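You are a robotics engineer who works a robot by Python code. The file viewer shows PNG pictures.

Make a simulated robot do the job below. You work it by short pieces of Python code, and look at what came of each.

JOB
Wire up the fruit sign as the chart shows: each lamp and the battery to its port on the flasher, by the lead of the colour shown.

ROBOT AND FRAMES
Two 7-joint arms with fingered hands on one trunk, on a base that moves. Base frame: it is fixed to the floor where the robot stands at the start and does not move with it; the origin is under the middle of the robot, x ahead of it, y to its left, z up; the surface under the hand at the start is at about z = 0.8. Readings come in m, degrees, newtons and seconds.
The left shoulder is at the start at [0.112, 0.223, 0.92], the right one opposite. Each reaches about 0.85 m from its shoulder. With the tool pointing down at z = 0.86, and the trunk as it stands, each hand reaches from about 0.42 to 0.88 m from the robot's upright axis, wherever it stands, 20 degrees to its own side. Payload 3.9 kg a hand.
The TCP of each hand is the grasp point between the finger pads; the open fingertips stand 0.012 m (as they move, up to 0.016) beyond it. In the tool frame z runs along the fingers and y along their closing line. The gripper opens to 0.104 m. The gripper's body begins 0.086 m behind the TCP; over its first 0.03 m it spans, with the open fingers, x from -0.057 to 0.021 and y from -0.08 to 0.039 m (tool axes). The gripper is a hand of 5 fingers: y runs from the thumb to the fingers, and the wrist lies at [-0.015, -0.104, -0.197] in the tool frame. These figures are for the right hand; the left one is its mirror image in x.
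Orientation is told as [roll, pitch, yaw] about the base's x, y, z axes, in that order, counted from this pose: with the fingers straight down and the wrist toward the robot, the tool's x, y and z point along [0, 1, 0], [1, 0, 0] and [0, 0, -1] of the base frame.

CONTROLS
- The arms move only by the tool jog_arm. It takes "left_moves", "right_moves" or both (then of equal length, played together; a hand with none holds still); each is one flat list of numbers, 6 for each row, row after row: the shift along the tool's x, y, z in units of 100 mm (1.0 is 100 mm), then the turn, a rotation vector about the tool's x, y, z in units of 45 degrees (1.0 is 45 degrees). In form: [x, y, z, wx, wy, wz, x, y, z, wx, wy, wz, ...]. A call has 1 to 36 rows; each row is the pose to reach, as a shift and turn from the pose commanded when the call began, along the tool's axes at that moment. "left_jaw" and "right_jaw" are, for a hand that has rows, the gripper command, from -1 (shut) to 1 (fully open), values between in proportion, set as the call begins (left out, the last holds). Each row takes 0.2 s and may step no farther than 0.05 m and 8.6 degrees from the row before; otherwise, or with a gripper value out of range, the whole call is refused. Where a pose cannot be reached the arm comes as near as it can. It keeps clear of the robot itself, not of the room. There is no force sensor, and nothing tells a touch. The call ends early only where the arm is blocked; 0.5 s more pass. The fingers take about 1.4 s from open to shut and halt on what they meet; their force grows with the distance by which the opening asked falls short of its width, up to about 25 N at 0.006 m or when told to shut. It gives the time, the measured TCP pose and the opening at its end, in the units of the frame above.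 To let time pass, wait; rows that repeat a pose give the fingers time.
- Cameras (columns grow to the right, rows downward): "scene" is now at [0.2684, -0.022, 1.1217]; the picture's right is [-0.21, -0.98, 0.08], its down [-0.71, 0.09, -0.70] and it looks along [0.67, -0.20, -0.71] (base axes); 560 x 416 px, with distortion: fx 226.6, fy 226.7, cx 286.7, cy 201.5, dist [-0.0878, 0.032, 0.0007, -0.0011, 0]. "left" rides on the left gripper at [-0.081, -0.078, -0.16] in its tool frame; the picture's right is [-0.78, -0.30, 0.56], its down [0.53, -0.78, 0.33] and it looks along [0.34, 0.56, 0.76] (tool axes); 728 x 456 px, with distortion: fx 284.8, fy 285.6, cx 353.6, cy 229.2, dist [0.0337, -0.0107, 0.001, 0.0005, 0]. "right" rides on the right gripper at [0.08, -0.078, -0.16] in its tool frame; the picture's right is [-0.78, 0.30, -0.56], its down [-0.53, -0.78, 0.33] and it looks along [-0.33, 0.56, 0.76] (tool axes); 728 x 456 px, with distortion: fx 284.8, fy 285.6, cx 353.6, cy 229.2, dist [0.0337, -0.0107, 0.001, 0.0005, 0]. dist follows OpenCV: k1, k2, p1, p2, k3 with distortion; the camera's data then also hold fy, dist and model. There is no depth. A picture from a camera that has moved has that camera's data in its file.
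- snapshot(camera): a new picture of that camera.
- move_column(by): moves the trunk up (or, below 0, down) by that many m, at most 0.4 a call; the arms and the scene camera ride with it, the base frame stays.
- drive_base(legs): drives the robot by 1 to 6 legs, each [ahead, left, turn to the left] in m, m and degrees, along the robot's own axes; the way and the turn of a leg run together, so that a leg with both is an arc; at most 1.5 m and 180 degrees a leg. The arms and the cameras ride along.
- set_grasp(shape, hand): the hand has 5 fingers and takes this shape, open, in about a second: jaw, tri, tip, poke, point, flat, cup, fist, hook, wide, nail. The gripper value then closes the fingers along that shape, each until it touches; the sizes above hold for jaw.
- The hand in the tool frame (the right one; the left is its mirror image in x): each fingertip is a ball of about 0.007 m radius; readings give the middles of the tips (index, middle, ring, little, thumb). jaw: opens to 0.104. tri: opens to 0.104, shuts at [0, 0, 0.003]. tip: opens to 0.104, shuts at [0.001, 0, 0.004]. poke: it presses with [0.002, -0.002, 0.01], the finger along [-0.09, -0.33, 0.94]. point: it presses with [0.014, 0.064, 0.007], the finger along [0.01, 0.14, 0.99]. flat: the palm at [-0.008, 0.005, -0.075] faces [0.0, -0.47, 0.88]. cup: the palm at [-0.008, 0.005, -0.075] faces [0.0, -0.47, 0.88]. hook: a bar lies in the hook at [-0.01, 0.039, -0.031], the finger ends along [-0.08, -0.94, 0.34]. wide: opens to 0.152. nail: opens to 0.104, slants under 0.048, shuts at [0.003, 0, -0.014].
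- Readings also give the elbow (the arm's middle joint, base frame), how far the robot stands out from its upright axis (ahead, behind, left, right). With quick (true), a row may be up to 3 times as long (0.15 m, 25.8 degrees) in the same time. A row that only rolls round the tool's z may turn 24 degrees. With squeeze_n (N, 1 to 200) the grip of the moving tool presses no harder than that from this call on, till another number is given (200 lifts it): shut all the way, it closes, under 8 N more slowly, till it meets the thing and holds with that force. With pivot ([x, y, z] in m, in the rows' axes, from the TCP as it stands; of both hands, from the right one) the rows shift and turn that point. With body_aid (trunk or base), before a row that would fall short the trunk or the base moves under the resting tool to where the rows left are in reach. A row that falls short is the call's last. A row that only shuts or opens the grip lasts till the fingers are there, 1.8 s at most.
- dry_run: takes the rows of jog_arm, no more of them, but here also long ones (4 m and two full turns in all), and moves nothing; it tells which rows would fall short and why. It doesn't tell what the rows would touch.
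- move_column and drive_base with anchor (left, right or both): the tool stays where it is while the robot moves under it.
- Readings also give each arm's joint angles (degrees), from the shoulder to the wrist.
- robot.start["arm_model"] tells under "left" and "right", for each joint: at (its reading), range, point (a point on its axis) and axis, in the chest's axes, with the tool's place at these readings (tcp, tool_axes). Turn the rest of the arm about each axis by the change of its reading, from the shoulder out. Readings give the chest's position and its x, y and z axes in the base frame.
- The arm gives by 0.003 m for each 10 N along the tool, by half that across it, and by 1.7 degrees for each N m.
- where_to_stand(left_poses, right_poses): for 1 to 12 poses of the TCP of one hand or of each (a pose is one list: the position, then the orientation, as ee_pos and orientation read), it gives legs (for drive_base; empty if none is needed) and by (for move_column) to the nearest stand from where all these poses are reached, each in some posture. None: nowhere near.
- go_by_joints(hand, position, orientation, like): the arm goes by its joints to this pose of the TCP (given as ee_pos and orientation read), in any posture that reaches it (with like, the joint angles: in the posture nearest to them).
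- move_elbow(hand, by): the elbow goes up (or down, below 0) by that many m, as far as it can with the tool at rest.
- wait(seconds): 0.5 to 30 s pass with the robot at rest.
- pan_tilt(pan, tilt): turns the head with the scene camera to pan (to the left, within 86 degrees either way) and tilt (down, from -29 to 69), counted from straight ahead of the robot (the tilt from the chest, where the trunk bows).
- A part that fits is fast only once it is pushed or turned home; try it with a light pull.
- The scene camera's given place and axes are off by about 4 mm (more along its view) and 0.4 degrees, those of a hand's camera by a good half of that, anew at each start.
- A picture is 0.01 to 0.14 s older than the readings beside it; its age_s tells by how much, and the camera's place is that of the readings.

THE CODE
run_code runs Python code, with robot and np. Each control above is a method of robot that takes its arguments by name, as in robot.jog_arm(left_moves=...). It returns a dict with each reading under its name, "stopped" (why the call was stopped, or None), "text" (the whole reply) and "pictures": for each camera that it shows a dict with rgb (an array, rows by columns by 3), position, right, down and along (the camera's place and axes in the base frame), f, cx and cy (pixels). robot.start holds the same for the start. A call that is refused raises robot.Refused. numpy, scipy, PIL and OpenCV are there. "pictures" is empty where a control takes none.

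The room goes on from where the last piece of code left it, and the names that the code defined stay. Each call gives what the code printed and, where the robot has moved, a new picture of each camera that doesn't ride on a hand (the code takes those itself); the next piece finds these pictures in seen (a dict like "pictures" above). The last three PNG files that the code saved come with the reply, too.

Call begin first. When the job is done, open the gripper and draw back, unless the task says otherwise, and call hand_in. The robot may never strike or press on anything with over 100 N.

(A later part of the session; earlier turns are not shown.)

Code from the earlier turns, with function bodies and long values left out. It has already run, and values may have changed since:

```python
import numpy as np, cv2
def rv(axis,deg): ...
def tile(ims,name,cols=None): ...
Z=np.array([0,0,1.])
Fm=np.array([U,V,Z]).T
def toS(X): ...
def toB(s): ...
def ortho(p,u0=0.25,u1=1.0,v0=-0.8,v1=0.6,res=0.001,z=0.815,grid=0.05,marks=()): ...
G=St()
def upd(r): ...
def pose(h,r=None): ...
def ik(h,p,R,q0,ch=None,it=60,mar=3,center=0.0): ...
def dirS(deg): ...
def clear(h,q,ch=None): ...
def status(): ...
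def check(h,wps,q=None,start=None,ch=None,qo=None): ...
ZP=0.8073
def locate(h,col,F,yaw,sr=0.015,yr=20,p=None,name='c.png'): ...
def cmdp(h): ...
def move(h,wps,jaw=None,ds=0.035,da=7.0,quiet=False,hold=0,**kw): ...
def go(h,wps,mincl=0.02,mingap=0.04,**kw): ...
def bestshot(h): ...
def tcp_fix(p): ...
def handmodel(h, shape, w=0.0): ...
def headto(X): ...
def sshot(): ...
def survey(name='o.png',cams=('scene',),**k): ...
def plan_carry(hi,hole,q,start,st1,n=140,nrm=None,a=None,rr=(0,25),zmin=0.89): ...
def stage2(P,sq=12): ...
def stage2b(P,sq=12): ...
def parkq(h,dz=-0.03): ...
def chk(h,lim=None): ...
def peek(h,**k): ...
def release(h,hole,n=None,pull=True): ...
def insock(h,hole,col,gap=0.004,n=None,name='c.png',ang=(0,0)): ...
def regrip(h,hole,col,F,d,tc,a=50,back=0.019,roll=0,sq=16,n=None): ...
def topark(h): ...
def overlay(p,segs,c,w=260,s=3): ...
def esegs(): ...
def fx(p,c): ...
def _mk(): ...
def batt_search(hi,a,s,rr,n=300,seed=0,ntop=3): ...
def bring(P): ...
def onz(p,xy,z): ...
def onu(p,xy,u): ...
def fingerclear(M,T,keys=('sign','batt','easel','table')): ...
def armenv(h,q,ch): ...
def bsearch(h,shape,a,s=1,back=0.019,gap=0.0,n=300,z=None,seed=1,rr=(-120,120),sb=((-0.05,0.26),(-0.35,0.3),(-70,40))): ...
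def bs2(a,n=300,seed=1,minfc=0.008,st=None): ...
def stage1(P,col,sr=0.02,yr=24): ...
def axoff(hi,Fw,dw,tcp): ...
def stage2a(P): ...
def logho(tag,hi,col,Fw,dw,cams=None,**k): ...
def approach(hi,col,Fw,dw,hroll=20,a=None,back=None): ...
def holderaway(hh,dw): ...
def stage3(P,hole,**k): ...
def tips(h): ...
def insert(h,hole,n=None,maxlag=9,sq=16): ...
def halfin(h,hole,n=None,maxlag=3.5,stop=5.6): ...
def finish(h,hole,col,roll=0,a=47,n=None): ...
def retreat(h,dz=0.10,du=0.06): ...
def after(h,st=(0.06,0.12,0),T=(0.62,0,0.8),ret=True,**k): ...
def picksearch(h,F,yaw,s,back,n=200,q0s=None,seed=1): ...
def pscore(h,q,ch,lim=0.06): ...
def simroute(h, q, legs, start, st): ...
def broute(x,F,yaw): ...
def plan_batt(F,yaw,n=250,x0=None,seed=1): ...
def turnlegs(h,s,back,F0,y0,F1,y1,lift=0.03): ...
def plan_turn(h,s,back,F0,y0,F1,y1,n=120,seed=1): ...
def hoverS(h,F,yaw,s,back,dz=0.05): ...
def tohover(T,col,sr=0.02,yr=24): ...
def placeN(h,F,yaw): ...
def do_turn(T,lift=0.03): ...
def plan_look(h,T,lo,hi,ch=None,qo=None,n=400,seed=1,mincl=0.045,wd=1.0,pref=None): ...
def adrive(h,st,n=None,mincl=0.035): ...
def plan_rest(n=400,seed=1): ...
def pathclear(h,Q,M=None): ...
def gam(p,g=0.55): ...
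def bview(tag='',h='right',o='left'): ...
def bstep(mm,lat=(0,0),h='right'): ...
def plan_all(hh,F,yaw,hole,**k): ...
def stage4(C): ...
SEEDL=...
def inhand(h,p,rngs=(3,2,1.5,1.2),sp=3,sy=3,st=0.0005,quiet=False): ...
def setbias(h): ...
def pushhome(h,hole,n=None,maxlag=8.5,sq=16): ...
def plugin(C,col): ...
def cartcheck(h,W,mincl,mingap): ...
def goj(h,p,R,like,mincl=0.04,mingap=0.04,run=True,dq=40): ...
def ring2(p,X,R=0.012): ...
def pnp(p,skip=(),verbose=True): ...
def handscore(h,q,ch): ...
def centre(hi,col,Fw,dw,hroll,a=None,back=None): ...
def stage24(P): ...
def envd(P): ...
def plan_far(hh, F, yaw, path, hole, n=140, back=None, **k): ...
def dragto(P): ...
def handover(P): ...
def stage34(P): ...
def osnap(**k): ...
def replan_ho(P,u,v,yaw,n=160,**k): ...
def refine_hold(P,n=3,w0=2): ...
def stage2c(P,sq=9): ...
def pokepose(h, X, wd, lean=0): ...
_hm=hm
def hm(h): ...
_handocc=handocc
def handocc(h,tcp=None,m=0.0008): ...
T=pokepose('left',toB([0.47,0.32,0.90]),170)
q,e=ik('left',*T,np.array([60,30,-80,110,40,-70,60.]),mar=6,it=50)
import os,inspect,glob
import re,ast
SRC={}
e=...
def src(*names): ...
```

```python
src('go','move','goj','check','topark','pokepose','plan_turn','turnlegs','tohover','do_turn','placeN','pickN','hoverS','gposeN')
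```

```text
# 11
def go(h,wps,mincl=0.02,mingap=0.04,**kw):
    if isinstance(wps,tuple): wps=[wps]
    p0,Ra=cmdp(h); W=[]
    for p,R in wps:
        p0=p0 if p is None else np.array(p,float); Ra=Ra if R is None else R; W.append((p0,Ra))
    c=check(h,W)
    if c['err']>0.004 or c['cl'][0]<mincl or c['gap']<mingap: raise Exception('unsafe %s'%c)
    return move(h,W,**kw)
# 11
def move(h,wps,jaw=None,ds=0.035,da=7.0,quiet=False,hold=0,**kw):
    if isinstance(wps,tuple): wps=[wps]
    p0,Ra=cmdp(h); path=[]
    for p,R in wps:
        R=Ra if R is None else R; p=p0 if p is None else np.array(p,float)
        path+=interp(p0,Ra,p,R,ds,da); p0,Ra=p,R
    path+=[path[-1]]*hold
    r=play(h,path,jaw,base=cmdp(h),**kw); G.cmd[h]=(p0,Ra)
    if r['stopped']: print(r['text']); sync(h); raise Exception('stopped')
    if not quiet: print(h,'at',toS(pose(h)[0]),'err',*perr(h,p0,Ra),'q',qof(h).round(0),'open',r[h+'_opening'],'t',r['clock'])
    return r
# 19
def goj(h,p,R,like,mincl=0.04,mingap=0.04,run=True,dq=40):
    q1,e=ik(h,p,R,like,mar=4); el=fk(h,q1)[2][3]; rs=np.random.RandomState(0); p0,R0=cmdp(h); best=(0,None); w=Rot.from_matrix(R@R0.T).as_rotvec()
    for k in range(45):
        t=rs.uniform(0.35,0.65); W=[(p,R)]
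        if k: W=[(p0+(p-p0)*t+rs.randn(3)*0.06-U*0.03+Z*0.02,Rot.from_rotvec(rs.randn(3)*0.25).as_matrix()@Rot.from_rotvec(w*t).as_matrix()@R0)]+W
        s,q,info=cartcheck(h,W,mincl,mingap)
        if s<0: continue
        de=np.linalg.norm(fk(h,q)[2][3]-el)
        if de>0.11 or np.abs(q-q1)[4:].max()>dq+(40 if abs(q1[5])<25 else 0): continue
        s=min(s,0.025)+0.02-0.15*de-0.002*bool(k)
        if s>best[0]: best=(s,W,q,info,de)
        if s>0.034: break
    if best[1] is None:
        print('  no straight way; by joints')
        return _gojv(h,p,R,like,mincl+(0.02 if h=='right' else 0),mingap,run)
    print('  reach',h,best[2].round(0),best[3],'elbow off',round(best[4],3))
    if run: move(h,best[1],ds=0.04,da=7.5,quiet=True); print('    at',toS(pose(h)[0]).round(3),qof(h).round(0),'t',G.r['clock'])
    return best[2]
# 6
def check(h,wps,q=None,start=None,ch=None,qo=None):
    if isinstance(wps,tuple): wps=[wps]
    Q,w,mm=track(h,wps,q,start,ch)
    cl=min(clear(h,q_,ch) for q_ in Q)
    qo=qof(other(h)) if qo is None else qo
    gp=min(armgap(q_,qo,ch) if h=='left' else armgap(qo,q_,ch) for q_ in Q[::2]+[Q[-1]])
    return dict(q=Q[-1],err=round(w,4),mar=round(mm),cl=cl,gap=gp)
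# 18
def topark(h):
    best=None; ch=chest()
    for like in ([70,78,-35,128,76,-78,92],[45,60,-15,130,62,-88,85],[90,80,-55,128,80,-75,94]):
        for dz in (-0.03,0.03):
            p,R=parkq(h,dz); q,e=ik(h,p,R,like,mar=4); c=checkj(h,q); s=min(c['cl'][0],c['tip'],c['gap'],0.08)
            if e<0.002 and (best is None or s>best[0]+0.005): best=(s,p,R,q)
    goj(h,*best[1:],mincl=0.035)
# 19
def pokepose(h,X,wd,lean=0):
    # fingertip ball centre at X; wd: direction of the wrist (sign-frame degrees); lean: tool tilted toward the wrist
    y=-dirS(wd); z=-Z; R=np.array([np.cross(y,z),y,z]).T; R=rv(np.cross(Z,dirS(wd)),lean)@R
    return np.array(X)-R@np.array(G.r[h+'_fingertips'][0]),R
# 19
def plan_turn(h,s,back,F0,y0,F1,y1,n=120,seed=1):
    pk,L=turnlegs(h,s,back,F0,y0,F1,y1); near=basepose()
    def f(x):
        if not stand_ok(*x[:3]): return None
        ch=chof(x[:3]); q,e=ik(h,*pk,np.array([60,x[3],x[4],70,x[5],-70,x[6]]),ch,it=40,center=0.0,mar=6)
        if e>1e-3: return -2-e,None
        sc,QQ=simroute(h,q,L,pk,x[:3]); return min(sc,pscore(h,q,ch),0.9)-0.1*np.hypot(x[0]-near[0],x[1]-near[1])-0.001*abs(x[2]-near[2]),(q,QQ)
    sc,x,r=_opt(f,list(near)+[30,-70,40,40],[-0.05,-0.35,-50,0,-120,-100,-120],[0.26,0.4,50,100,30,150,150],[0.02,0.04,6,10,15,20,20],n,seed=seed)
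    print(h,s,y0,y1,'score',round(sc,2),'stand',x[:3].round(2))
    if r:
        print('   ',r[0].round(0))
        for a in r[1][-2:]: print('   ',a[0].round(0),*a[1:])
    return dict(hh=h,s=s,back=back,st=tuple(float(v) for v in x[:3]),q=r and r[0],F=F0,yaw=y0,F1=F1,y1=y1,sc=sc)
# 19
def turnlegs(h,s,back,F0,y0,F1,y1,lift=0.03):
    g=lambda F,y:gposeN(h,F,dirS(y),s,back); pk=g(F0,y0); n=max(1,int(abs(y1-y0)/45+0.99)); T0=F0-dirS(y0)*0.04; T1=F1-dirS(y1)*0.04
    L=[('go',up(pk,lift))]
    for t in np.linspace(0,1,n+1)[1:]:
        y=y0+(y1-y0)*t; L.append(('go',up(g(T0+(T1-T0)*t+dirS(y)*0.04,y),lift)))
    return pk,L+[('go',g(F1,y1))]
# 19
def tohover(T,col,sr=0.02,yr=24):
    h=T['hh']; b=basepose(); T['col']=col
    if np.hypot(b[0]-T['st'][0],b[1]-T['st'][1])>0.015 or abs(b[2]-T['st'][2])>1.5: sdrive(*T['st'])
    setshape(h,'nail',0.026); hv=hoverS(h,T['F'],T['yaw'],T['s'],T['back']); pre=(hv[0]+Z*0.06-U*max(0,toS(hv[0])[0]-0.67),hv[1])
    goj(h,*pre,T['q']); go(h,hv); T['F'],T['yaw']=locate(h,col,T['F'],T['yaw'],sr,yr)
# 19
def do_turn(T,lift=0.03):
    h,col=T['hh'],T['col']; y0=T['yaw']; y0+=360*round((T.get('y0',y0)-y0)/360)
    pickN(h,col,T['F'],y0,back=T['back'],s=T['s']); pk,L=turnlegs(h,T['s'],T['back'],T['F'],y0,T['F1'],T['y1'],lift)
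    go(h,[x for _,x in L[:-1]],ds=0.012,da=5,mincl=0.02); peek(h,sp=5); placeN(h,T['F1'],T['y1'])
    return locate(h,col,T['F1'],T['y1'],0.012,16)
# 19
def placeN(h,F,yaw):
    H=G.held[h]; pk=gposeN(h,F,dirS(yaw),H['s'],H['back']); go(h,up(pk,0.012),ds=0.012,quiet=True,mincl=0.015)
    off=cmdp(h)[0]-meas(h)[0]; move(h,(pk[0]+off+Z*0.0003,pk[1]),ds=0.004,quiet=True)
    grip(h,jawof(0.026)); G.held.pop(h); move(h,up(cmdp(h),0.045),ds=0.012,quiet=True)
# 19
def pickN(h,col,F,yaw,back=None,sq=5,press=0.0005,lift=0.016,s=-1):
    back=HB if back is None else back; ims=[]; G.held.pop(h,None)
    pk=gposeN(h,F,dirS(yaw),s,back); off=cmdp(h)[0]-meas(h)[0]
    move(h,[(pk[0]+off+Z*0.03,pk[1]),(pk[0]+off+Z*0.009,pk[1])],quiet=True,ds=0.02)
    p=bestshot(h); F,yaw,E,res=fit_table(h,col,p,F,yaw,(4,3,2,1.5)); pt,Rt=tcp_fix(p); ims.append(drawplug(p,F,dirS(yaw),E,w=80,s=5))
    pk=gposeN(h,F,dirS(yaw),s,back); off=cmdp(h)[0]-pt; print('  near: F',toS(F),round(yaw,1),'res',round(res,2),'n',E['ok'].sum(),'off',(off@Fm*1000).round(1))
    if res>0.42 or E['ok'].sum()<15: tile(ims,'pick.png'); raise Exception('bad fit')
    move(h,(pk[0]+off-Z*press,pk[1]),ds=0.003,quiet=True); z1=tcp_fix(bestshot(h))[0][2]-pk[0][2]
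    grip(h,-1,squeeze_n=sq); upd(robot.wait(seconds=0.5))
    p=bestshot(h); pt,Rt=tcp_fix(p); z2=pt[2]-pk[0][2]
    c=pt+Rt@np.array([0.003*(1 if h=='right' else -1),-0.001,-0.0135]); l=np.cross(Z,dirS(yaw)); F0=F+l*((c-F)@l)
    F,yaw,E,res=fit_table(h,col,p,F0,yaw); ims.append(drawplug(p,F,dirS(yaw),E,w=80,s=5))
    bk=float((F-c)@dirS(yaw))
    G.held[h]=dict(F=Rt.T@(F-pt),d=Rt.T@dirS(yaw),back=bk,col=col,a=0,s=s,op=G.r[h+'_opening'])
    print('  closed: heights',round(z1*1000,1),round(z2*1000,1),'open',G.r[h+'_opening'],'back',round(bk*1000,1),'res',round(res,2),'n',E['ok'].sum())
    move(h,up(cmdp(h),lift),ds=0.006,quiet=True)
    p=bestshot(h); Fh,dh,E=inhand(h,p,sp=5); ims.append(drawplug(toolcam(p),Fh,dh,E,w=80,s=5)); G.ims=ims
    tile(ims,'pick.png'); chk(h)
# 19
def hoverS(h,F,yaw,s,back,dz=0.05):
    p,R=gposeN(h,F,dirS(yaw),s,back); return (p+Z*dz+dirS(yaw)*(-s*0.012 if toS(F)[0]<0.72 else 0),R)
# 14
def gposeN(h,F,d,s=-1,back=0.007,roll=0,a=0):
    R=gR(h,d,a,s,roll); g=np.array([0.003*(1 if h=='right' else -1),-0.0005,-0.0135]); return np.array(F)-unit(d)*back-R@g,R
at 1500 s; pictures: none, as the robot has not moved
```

```python
src('plan_all','plan_ho','hposes','plan_carry','simcarry','stage1','stage24','stage3','stage4','stage34')
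```

```text
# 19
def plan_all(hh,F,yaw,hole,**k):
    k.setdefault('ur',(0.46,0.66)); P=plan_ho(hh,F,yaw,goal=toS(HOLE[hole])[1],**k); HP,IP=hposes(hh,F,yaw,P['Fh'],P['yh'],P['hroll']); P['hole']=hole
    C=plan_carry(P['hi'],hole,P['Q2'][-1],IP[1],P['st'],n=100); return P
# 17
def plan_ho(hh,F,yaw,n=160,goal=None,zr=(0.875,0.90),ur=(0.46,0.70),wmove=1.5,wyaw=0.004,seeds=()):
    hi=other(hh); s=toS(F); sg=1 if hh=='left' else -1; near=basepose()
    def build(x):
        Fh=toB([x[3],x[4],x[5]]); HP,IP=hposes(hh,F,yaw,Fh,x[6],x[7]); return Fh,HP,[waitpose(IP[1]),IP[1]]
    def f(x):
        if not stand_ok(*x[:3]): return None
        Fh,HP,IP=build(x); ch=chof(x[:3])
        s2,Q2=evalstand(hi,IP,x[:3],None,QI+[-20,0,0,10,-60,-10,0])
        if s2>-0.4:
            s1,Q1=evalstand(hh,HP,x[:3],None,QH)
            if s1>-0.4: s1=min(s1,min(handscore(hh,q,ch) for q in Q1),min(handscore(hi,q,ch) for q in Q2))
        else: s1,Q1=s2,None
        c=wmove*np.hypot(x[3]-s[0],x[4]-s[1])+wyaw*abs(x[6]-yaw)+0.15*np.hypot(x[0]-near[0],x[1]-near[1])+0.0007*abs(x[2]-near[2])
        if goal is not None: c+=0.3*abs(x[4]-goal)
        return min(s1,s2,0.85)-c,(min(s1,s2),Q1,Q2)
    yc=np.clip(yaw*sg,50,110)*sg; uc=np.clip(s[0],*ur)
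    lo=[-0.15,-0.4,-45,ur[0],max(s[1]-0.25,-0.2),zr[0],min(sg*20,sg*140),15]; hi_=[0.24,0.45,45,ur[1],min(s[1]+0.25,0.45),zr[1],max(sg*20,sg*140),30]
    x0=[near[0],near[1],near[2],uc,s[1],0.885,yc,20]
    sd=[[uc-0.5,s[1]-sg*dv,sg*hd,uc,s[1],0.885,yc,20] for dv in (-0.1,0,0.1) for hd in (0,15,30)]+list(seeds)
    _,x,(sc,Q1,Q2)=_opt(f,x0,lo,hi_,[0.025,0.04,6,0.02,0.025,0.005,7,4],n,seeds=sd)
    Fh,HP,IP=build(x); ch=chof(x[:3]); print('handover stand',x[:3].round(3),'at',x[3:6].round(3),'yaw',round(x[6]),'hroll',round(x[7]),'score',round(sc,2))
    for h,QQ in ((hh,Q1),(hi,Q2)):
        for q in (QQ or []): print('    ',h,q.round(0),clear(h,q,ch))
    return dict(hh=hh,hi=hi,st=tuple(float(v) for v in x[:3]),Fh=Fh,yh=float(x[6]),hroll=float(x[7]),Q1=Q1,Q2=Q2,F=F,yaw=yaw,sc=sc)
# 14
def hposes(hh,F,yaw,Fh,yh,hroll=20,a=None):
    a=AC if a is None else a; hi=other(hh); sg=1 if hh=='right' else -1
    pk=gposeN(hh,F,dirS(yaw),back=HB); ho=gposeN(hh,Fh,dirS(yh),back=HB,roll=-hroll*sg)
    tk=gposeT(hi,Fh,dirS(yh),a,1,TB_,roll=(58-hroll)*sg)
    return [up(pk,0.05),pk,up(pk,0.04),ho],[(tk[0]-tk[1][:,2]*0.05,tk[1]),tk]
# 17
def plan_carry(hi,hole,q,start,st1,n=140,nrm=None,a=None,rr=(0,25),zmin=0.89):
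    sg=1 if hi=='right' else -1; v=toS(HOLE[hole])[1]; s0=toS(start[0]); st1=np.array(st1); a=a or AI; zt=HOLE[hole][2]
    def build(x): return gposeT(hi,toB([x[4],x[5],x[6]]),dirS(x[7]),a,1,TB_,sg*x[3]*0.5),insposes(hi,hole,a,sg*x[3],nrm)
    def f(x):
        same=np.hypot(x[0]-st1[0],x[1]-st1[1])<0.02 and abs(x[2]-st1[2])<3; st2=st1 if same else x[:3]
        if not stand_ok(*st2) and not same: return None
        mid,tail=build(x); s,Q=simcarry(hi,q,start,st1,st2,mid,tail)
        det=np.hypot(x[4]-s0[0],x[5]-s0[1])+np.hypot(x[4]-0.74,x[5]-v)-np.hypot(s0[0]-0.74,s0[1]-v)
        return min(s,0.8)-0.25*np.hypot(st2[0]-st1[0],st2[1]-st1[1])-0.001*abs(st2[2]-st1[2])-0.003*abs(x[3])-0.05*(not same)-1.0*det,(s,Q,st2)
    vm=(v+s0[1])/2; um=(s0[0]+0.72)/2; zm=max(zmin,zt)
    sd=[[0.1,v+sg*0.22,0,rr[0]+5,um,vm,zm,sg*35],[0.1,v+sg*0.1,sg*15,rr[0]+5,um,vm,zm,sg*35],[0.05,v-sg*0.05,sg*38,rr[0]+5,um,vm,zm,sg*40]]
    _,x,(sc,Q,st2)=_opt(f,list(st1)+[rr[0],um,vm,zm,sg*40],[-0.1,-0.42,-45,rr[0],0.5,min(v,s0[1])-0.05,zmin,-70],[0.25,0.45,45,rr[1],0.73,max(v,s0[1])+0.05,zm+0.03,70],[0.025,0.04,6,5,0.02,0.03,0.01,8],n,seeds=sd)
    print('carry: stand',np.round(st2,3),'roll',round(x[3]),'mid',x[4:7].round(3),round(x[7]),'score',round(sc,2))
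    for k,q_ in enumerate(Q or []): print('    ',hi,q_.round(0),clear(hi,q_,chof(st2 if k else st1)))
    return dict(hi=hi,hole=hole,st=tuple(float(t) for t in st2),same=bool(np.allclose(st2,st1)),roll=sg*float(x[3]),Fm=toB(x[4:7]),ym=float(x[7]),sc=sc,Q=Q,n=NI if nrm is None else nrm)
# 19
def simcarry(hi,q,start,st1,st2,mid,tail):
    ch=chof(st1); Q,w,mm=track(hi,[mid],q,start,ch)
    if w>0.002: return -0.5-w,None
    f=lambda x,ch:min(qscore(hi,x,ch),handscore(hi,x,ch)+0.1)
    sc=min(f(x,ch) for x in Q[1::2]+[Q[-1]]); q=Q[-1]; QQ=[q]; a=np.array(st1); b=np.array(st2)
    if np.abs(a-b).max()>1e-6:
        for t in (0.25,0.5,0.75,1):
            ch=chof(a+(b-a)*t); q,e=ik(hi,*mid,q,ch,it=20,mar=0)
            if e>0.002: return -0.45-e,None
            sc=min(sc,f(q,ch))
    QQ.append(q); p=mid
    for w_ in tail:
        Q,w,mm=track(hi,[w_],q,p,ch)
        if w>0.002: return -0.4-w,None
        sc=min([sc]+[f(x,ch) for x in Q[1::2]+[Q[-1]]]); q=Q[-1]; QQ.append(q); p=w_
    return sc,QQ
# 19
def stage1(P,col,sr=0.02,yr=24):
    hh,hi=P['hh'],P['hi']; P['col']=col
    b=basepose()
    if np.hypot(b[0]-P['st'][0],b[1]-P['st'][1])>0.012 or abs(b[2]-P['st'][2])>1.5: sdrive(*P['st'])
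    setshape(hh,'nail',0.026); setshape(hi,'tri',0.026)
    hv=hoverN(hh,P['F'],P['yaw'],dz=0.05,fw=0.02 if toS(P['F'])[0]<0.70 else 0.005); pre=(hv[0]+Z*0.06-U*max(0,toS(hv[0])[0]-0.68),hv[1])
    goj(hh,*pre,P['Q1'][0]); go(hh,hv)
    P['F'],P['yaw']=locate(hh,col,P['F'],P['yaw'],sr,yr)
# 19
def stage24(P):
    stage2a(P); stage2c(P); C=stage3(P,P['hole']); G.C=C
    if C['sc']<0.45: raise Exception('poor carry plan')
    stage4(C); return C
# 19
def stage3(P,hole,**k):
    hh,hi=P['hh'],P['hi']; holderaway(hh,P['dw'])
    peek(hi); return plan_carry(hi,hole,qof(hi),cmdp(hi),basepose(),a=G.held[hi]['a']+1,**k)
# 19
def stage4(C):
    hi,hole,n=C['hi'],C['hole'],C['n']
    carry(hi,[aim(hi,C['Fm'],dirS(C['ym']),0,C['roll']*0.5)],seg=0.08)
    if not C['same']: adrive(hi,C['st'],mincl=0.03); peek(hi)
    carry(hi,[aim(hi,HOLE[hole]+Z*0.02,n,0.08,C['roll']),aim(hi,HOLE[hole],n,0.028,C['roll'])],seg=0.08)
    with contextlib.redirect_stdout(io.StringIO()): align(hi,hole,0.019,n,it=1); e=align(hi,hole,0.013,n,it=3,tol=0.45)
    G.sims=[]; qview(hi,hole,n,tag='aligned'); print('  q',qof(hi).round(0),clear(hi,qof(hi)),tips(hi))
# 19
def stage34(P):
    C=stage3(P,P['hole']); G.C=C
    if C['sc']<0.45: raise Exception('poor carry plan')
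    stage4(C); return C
at 1500 s; pictures: none, as the robot has not moved
```

```python
src('stage2a','handover','plugin','halfin','pushhome','plan_far','dragto','after','survey','retreat','holderaway','simroute','pscore')
```

```text
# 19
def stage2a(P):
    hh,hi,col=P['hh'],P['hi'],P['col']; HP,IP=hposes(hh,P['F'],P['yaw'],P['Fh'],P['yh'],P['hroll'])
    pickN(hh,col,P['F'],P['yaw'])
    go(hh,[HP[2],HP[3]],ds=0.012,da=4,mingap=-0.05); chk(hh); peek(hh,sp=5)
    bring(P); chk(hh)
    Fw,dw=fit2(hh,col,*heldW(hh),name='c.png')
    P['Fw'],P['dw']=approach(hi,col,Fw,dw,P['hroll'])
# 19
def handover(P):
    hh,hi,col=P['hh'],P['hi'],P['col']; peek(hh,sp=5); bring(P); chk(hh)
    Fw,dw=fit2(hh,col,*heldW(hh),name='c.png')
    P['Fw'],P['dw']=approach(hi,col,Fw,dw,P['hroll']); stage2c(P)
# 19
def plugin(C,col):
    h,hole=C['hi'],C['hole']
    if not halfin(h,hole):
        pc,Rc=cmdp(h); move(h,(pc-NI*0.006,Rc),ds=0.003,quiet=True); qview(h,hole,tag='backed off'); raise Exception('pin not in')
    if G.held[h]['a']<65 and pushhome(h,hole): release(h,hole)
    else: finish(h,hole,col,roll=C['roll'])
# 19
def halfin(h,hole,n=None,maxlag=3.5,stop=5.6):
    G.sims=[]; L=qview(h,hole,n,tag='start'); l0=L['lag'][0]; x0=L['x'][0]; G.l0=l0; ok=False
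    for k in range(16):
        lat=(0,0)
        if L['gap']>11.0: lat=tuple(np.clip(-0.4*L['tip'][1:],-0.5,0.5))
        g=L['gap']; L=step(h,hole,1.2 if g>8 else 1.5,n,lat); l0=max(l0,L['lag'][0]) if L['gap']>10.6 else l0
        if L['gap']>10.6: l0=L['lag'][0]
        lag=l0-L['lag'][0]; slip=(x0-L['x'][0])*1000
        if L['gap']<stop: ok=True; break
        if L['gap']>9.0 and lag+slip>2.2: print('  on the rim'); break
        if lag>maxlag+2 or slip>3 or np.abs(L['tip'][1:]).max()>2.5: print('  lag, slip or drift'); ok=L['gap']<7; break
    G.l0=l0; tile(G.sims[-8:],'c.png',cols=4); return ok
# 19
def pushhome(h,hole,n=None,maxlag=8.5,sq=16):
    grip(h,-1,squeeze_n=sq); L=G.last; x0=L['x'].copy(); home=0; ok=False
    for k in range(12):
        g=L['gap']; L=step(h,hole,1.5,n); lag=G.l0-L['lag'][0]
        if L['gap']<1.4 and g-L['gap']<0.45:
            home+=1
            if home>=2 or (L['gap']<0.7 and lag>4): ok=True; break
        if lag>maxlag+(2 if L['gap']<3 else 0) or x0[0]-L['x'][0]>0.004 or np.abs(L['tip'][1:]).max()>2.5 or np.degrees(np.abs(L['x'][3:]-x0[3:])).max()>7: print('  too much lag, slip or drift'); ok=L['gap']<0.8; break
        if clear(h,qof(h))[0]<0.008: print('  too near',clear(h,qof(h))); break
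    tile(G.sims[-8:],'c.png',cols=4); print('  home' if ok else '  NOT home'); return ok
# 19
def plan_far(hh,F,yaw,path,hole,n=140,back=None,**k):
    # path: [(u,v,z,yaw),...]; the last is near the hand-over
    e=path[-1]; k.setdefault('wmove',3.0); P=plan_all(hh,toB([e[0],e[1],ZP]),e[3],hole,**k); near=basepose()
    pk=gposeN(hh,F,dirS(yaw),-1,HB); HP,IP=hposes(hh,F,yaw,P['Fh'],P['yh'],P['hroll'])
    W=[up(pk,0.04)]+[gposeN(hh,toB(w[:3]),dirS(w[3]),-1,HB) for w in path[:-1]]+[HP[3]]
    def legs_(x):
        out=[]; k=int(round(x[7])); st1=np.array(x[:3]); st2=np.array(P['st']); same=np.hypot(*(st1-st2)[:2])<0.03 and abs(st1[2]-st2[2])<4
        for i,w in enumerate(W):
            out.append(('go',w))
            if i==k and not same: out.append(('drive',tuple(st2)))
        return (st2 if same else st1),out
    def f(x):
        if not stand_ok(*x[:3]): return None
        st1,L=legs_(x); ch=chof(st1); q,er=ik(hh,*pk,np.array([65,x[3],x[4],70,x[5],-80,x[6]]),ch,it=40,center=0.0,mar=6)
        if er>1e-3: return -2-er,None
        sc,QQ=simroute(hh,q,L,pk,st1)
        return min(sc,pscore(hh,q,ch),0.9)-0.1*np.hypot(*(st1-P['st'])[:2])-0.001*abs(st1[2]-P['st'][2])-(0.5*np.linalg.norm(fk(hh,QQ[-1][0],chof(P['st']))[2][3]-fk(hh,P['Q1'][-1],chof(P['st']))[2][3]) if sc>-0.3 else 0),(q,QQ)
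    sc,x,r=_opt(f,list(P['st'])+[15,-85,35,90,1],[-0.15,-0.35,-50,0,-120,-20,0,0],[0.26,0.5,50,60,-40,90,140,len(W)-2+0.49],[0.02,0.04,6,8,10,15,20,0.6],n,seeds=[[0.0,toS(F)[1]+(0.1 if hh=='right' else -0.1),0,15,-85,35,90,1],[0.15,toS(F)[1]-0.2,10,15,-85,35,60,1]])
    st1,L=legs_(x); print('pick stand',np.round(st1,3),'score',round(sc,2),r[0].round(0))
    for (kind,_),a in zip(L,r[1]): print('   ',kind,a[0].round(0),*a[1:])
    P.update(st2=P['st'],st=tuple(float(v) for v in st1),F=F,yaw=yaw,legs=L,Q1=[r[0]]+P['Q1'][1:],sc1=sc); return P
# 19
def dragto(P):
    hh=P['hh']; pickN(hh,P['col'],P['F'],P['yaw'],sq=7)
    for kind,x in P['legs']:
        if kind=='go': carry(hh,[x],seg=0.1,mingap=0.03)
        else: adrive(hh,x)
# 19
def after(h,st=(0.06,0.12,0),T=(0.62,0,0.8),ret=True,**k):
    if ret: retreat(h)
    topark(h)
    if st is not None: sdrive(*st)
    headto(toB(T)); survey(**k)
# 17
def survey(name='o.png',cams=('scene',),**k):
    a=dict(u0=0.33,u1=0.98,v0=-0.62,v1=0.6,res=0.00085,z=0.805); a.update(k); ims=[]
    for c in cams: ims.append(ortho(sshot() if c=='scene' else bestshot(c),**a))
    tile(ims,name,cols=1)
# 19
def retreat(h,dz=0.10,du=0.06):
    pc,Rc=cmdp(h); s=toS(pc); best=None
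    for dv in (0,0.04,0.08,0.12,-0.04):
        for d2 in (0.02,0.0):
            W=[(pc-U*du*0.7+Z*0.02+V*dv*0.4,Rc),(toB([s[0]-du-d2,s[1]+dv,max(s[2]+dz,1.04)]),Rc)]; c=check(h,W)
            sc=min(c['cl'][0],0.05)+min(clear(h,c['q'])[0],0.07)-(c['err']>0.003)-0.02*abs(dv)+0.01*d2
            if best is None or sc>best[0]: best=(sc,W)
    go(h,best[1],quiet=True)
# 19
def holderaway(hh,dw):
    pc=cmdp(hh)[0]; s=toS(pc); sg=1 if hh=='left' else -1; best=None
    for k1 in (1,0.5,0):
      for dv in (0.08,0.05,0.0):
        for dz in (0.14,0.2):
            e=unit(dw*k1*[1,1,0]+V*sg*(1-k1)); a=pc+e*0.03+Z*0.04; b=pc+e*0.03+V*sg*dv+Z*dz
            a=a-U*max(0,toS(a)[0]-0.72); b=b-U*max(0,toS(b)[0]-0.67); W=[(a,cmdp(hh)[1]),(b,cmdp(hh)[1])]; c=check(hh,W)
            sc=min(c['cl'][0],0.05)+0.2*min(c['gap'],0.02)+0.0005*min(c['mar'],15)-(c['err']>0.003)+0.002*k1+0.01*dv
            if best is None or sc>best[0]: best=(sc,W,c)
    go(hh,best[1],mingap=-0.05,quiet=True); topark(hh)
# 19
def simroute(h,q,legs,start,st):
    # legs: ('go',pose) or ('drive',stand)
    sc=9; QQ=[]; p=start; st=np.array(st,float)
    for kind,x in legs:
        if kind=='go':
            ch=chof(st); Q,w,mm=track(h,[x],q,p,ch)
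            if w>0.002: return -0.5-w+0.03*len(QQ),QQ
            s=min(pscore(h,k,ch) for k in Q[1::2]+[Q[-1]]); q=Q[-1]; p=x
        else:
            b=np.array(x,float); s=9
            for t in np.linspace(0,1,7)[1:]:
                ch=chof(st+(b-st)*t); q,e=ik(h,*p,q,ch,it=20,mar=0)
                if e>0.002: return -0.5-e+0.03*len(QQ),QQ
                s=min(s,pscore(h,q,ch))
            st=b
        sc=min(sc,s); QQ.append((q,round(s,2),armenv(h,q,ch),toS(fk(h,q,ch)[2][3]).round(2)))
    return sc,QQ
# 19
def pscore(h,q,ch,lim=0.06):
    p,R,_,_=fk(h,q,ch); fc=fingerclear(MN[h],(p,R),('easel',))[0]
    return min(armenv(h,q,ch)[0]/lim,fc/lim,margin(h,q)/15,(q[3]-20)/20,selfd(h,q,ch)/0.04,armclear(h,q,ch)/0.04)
at 1500 s; pictures: none, as the robot has not moved
```

```python
src('ortho','osnap','headto','sshot','locate','coarse','carry','peek','sdrive','adrive')
headto(toB([0.60,0.15,0.8])); survey(u0=0.33,u1=0.98,v0=-0.3,v1=0.6,res=0.0007)
```

```text
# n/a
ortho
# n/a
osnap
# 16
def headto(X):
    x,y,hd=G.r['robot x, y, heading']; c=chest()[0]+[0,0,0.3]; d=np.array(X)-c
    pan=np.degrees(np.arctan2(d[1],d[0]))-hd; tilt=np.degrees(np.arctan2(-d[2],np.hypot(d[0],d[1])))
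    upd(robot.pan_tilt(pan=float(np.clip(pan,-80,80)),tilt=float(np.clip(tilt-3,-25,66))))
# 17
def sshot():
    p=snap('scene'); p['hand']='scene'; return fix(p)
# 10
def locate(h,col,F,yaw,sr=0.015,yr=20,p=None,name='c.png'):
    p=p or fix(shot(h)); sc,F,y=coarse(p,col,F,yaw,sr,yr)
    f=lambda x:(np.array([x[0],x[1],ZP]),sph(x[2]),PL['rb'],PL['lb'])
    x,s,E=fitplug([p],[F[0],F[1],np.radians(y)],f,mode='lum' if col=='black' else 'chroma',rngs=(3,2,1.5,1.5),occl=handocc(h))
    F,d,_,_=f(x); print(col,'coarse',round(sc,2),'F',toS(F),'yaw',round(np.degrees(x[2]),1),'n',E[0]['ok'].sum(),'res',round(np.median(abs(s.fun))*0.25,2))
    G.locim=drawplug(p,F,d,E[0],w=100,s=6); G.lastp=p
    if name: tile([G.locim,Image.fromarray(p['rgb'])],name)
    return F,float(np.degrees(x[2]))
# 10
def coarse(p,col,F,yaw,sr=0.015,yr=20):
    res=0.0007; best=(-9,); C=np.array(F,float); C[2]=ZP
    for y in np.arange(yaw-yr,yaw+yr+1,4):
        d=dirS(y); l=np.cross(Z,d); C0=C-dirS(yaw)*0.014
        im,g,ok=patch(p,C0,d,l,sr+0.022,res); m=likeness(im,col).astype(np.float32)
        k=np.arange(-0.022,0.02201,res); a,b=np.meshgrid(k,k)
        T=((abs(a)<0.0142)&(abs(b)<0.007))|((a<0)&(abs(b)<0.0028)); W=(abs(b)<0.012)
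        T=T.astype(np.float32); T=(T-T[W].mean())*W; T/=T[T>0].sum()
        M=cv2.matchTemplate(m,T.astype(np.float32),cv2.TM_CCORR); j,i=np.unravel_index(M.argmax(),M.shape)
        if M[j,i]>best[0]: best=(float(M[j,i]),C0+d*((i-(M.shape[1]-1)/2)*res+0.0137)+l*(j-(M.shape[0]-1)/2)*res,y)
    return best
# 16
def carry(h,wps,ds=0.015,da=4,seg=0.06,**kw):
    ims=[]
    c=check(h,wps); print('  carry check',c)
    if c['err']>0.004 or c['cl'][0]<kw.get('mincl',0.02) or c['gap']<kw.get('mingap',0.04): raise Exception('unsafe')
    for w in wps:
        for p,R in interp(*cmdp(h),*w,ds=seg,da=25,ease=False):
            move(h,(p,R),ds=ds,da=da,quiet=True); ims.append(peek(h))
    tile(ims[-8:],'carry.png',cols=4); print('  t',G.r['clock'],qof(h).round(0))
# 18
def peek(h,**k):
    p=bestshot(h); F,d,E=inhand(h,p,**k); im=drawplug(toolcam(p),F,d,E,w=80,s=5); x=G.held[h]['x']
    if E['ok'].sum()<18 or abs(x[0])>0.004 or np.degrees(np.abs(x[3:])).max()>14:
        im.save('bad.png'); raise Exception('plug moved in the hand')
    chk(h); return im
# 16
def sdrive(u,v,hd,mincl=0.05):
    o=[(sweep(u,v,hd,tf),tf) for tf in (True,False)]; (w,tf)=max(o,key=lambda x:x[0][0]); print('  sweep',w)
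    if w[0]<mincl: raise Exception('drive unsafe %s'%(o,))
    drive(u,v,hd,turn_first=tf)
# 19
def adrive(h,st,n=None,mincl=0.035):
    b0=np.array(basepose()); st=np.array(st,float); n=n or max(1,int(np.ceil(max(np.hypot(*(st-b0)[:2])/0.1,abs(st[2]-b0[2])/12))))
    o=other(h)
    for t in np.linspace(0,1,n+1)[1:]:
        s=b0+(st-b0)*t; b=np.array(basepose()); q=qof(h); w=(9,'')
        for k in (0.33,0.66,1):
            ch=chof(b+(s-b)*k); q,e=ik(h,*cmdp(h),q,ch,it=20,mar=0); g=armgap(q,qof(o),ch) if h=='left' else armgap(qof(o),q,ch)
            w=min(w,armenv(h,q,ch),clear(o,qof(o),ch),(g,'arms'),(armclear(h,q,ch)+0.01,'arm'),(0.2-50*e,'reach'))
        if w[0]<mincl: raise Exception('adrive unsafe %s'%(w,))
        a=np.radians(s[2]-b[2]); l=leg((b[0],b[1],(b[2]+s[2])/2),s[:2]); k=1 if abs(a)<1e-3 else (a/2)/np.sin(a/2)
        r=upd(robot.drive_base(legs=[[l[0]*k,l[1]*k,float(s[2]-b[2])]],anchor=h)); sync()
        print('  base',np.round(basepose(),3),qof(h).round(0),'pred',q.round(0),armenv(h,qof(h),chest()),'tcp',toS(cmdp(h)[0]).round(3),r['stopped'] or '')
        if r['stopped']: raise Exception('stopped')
at 1501 s; pictures: scene, o.png
```

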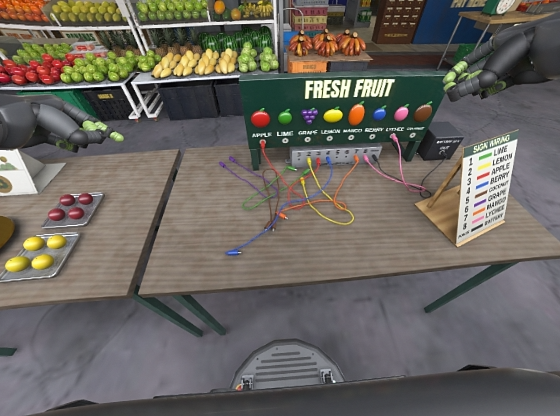

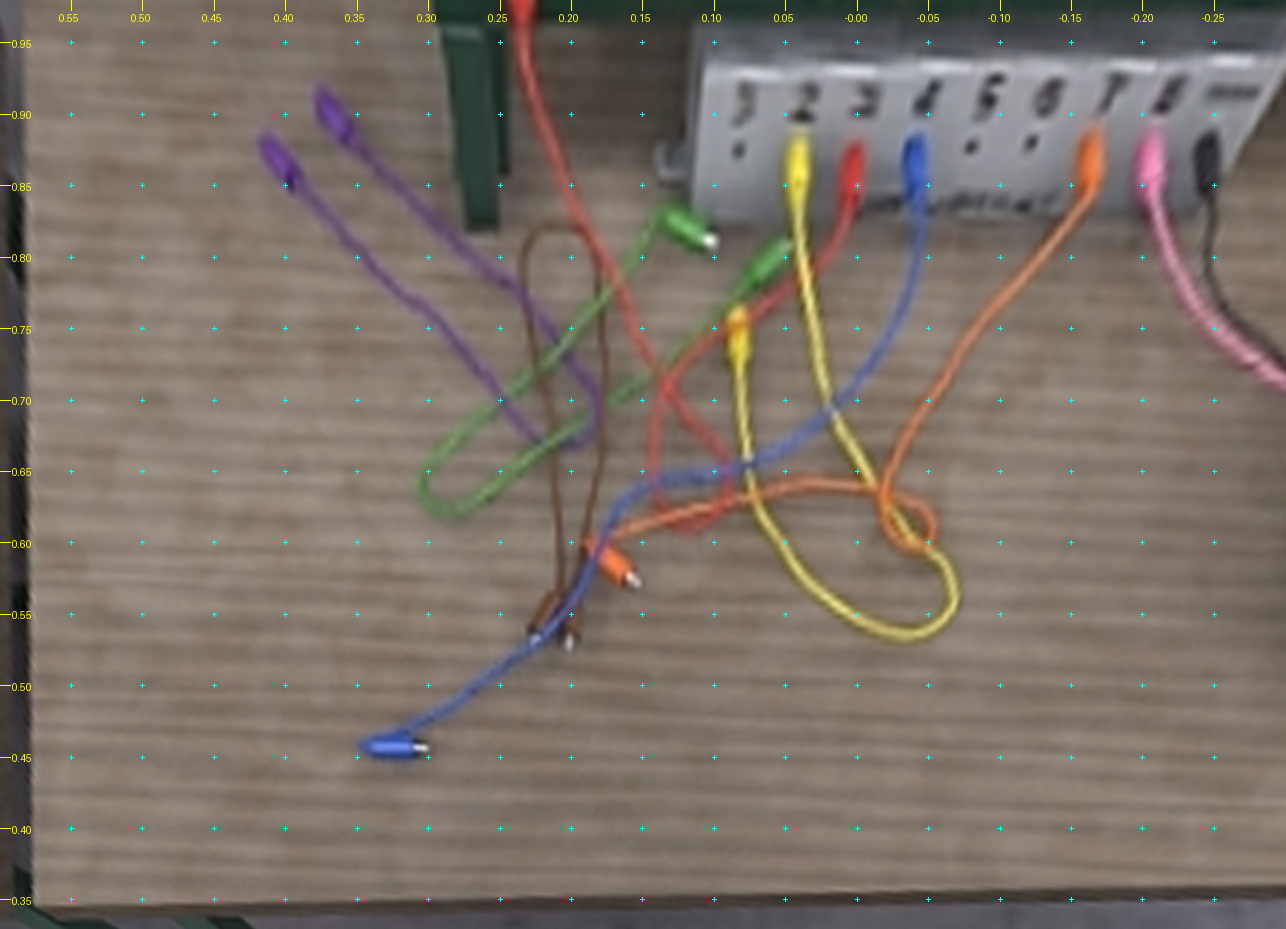

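```python
T=pokepose('left',toB([0.47,0.30,0.92]),170)
goj('left',*T,[61,49,-78,126,34,-78,69])
go('left',pokepose('left',toB([0.468,0.296,0.85]),170))
F,y=locate('left','blue',toB([0.456,0.308,ZP]),-90,0.015,20)
tile([ortho(G.lastp,u0=0.40,u1=0.60,v0=0.15,v1=0.42,res=0.0003,z=0.803)],'o.png')
print(G.r['left_fingertips'])
```

```text
reach left [ 55.  42. -67. 125.  33. -86.  63.] ((0.1118, 'table'), 0.316, 14) elbow off 0.037
    at [0.47  0.302 0.922] [ 54.  42. -67. 126.  33. -86.  63.] t 1505.3
left at [0.4673 0.299  0.8532] err [-1.   0.7  0.4] 0.2 q [ 48.  42. -72. 120.  24. -77.  65.] open 0.0 t 1506.7
blue coarse 0.67 F [0.4577 0.3125 0.8073] yaw -91.2 n 55 res 0.11
[[-0.0024, 0.0001, 0.0028], [0.0086, -0.0045, -0.0472], [0.0249, -0.0075, -0.056], [0.0374, -0.0089, -0.0615], [-0.0061, -0.0041, -0.0404]]
at 1507 s; pictures: scene, c.png, o.png
```

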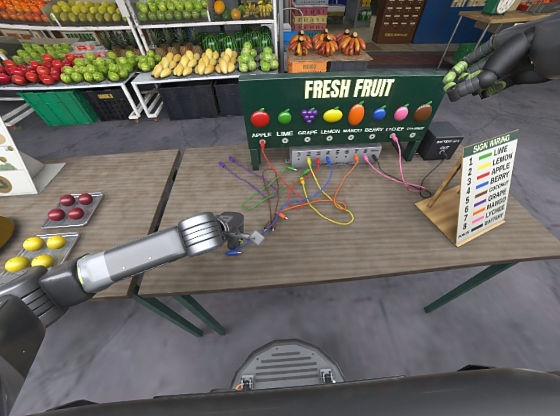

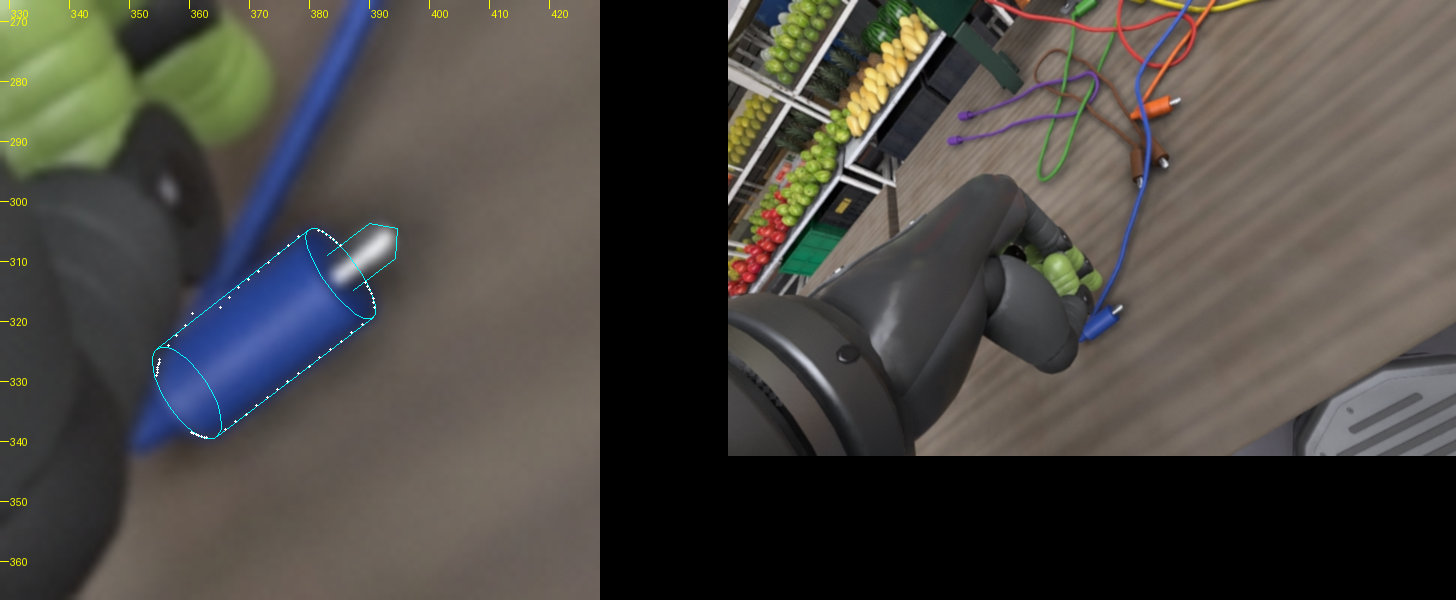

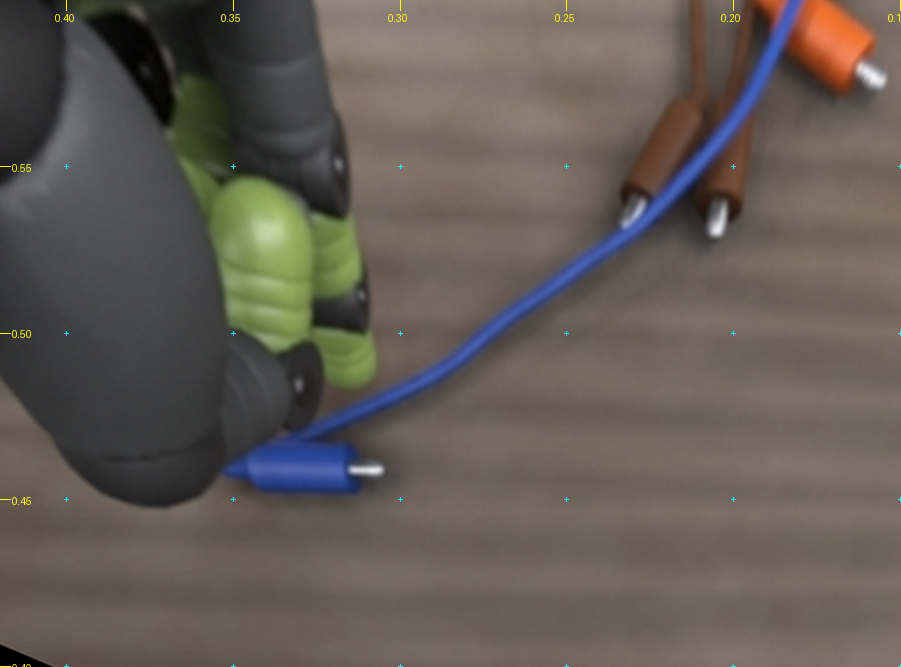

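```python
h='left'
def pk_(u,v,z,wd=170): return pokepose(h,toB([u,v,z]),wd)
go(h,pk_(0.471,0.303,0.825),mincl=0.01)
p=bestshot(h); pt,Rt=tcp_fix(p); off=cmdp(h)[0]-pt; print('off',(off@Fm*1000).round(1), 'ball',toS(pt+Rt@np.array(G.r['left_fingertips'][0])))
def pko(u,v,z,wd=170):
    a,R=pk_(u,v,z,wd); return a+off,R
move(h,pko(0.471,0.303,0.8095),ds=0.004)
p=bestshot(h); pt,Rt=tcp_fix(p); print('ball',toS(pt+Rt@np.array(G.r['left_fingertips'][0])))
i1=ortho(p,u0=0.40,u1=0.54,v0=0.24,v1=0.39,res=0.0003,z=0.806)
move(h,[pko(0.462,0.305,0.8095),pko(0.455,0.311,0.8095),pko(0.447,0.320,0.8095),pko(0.440,0.329,0.8095)],ds=0.004)
p=bestshot(h); i2=ortho(p,u0=0.40,u1=0.54,v0=0.24,v1=0.39,res=0.0003,z=0.806); tile([i1,i2],'o.png')
```

```text
left at [0.471  0.3074 0.8284] err [-0.3  2.1  0.6] 0.2 q [ 46.  42. -73. 117.  22. -73.  64.] open 0.0 t 1507.4
off [-0.7 -2.1 -0.8] ball [0.4717 0.3051 0.8258]
left at [0.4713 0.3032 0.8122] err [ 0.7 -0.1  0.7] 0.5 q [ 44.  42. -73. 116.  20. -72.  65.] open 0.0 t 1509.1
ball [0.4709 0.3013 0.81  ]
left at [0.439  0.3283 0.8115] err [-0.6 -1.  -0. ] 0.4 q [ 41.  48. -74. 122.  17. -71.  67.] open 0.0 t 1513.6
at 1514 s; pictures: scene, o.png
```

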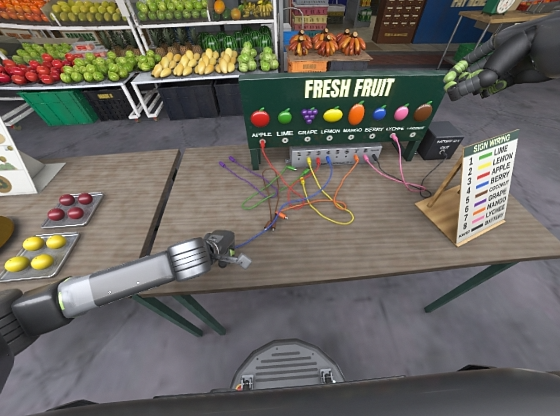

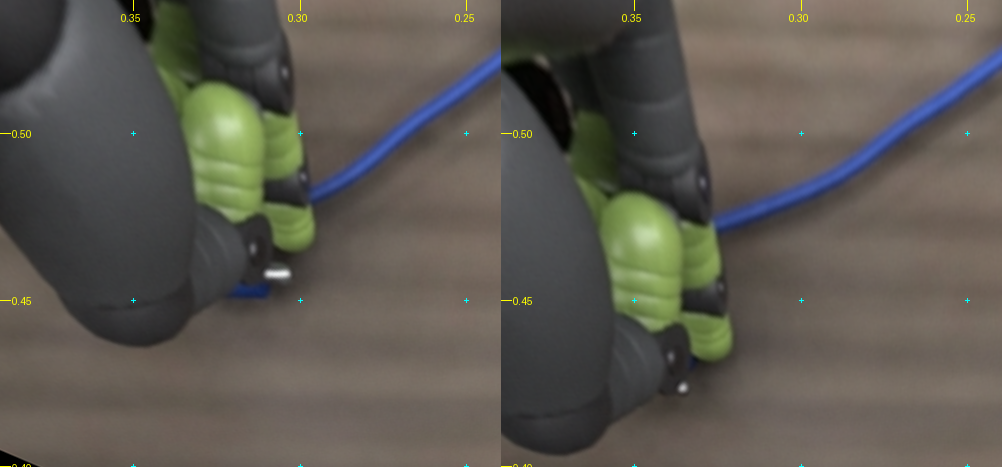

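```python
move(h,[pko(0.444,0.327,0.811),pko(0.455,0.33,0.83),pko(0.465,0.35,0.86)],ds=0.012)
F,y=locate('left','blue',toB([0.432,0.338,ZP]),-150,0.02,36)
tile([ortho(G.lastp,u0=0.36,u1=0.60,v0=0.15,v1=0.45,res=0.0004,z=0.803)],'o.png')
```

```text
left at [0.4643 0.3493 0.8621] err [-0.2 -0.9  0.1] 0.4 q [ 47.  51. -70. 124.  28. -72.  62.] open 0.0 t 1515.8
blue coarse 0.73 F [0.4308 0.3381 0.8073] yaw -157.4 n 56 res 0.1
at 1516 s; pictures: scene, c.png, o.png
```

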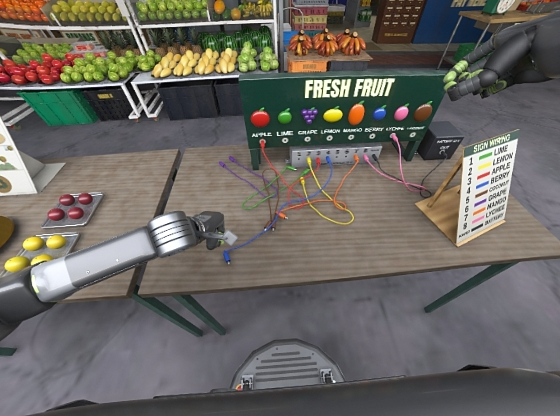

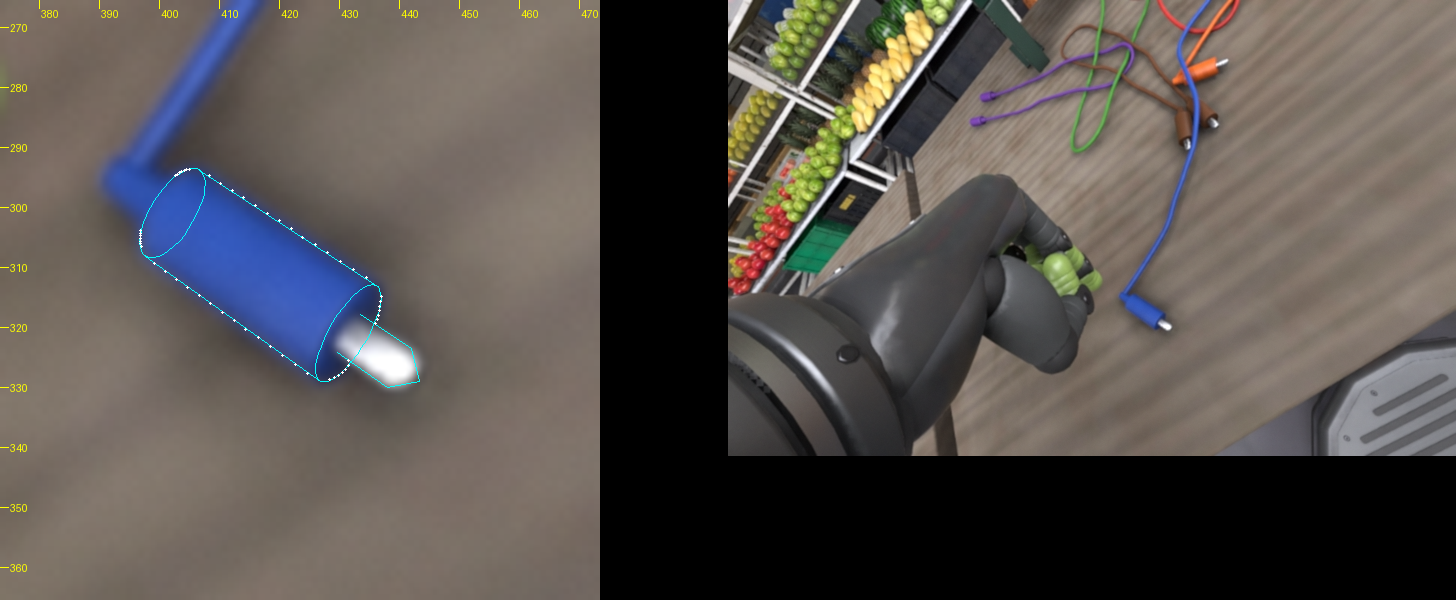

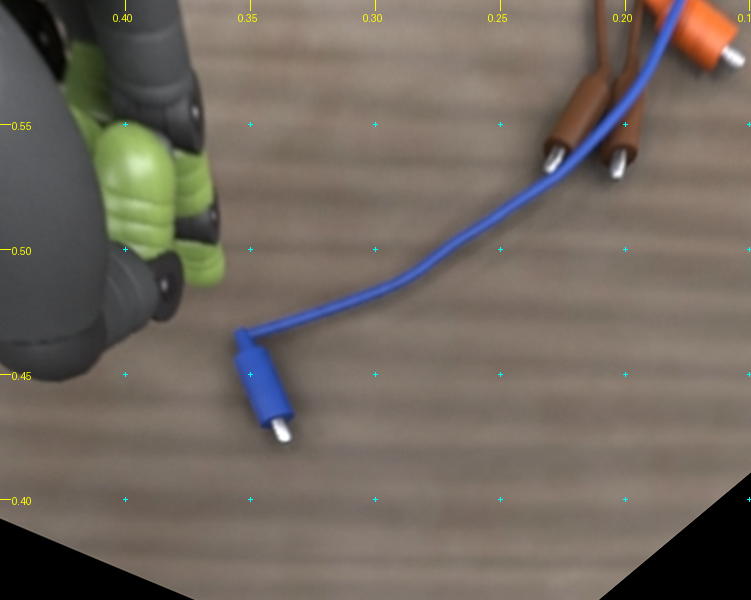

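```python
print(SEEDL)
import time; t=time.time()
for yw in (115,):
    Fb=toB([0.466,0.353,ZP])+dirS(yw)*0.039; print(toS(Fb))
    P=plan_all('left',Fb,yw,'berry',seeds=SEEDL)
print(time.time()-t)
```

```text
[[0.04, 0.076, -22, 0.612, -0.008, 0.89, 85, 25], [0.0, 0.05, -20, 0.58, 0.0, 0.89, 85, 25], [0.0, 0.0, -10, 0.58, 0.02, 0.89, 70, 22], [-0.03, -0.05, 0, 0.56, 0.0, 0.89, 70, 22], [-0.037, -0.13, 0, 0.507, -0.06, 0.893, 88, 15]]
[0.4495 0.3883 0.8073]
handover stand [-0.058  0.276  1.126] at [0.46  0.39  0.891] yaw 115 hroll 21 score 0.97
     left [ 67.  26. -86.  98.  29. -90.  97.] (0.109, 'palm-table')
     left [ 63.  25. -89.  92.  25. -84.  99.] (0.059, 'palm-table')
     left [ 66.  26. -86.  97.  28. -89.  97.] (0.099, 'palm-table')
     left [ 71.  25. -77.  86.  54. -90.  81.] (0.135, 'palm-table')
     right [ 42.  28. -54.  77. -34.  29. 120.] (0.093, 'wrist-table')
     right [ 41.  18. -55.  69. -35.  28. 115.] (0.062, 'wrist-table')
carry: stand [0.051 0.238 3.38 ] roll 0 mid [0.597 0.133 0.934] 43 score 1.08
     right [ 45.  39. -56.  97.  -1. -51. 136.] (0.149, 'palm-table')
     right [ 33.  44. -56. 120. -12. -68. 142.] (0.149, 'palm-table')
     right [ 44.  46. -43.  83.  -6. -69. 148.] (0.132, 'palm-easel')
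     right [ 56.  33. -46.  54. -10. -56. 147.] (0.07, 'palm-sign')
19.764543533325195
at 1516 s; pictures: none, as the robot has not moved
```

```python
h='left'; tl=np.array([0.466,0.353])
def arc(a,r=0.032,z=0.8095): return pko(tl[0]+r*np.cos(np.radians(a)),tl[1]+r*np.sin(np.radians(a)),z)
W=[arc(-118,z=0.83),arc(-118)]+[arc(a) for a in np.arange(-130,-215,-12)]
print(check(h,W))
move(h,W[0]); move(h,W[1:],ds=0.004)
move(h,[arc(-207,z=0.812),arc(-207,z=0.835),pko(0.475,0.39,0.865)],ds=0.012)
F,y=locate('left','blue',toB([0.449,0.388,ZP]),120,0.025,36)
tile([ortho(G.lastp,u0=0.36,u1=0.60,v0=0.15,v1=0.48,res=0.0004,z=0.803)],'o.png')
```

```text
{'q': array([ 40.2235,  55.0315, -72.7098, 122.7732,  19.526 , -64.9693,  65.3594]), 'err': np.float64(0.0001), 'mar': 21, 'cl': (0.077, 'palm-table'), 'gap': 0.387}
left at [0.4506 0.3234 0.834 ] err [ 0.  -1.6  2. ] 0.2 q [ 44.  47. -73. 122.  21. -73.  66.] open 0.0 t 1516.6
left at [0.4391 0.3702 0.8128] err [ 0.  -1.   1.3] 0.2 q [ 41.  56. -74. 123.  20. -64.  66.] open 0.0 t 1522.2
left at [0.4745 0.3889 0.8662] err [-0.1 -1.4 -0.8] 0.3 q [ 48.  58. -69. 123.  32. -66.  59.] open 0.0 t 1524.7
blue coarse 0.75 F [0.4471 0.3849 0.8073] yaw 124.8 n 56 res 0.09
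at 1525 s; pictures: scene, c.png, o.png
```

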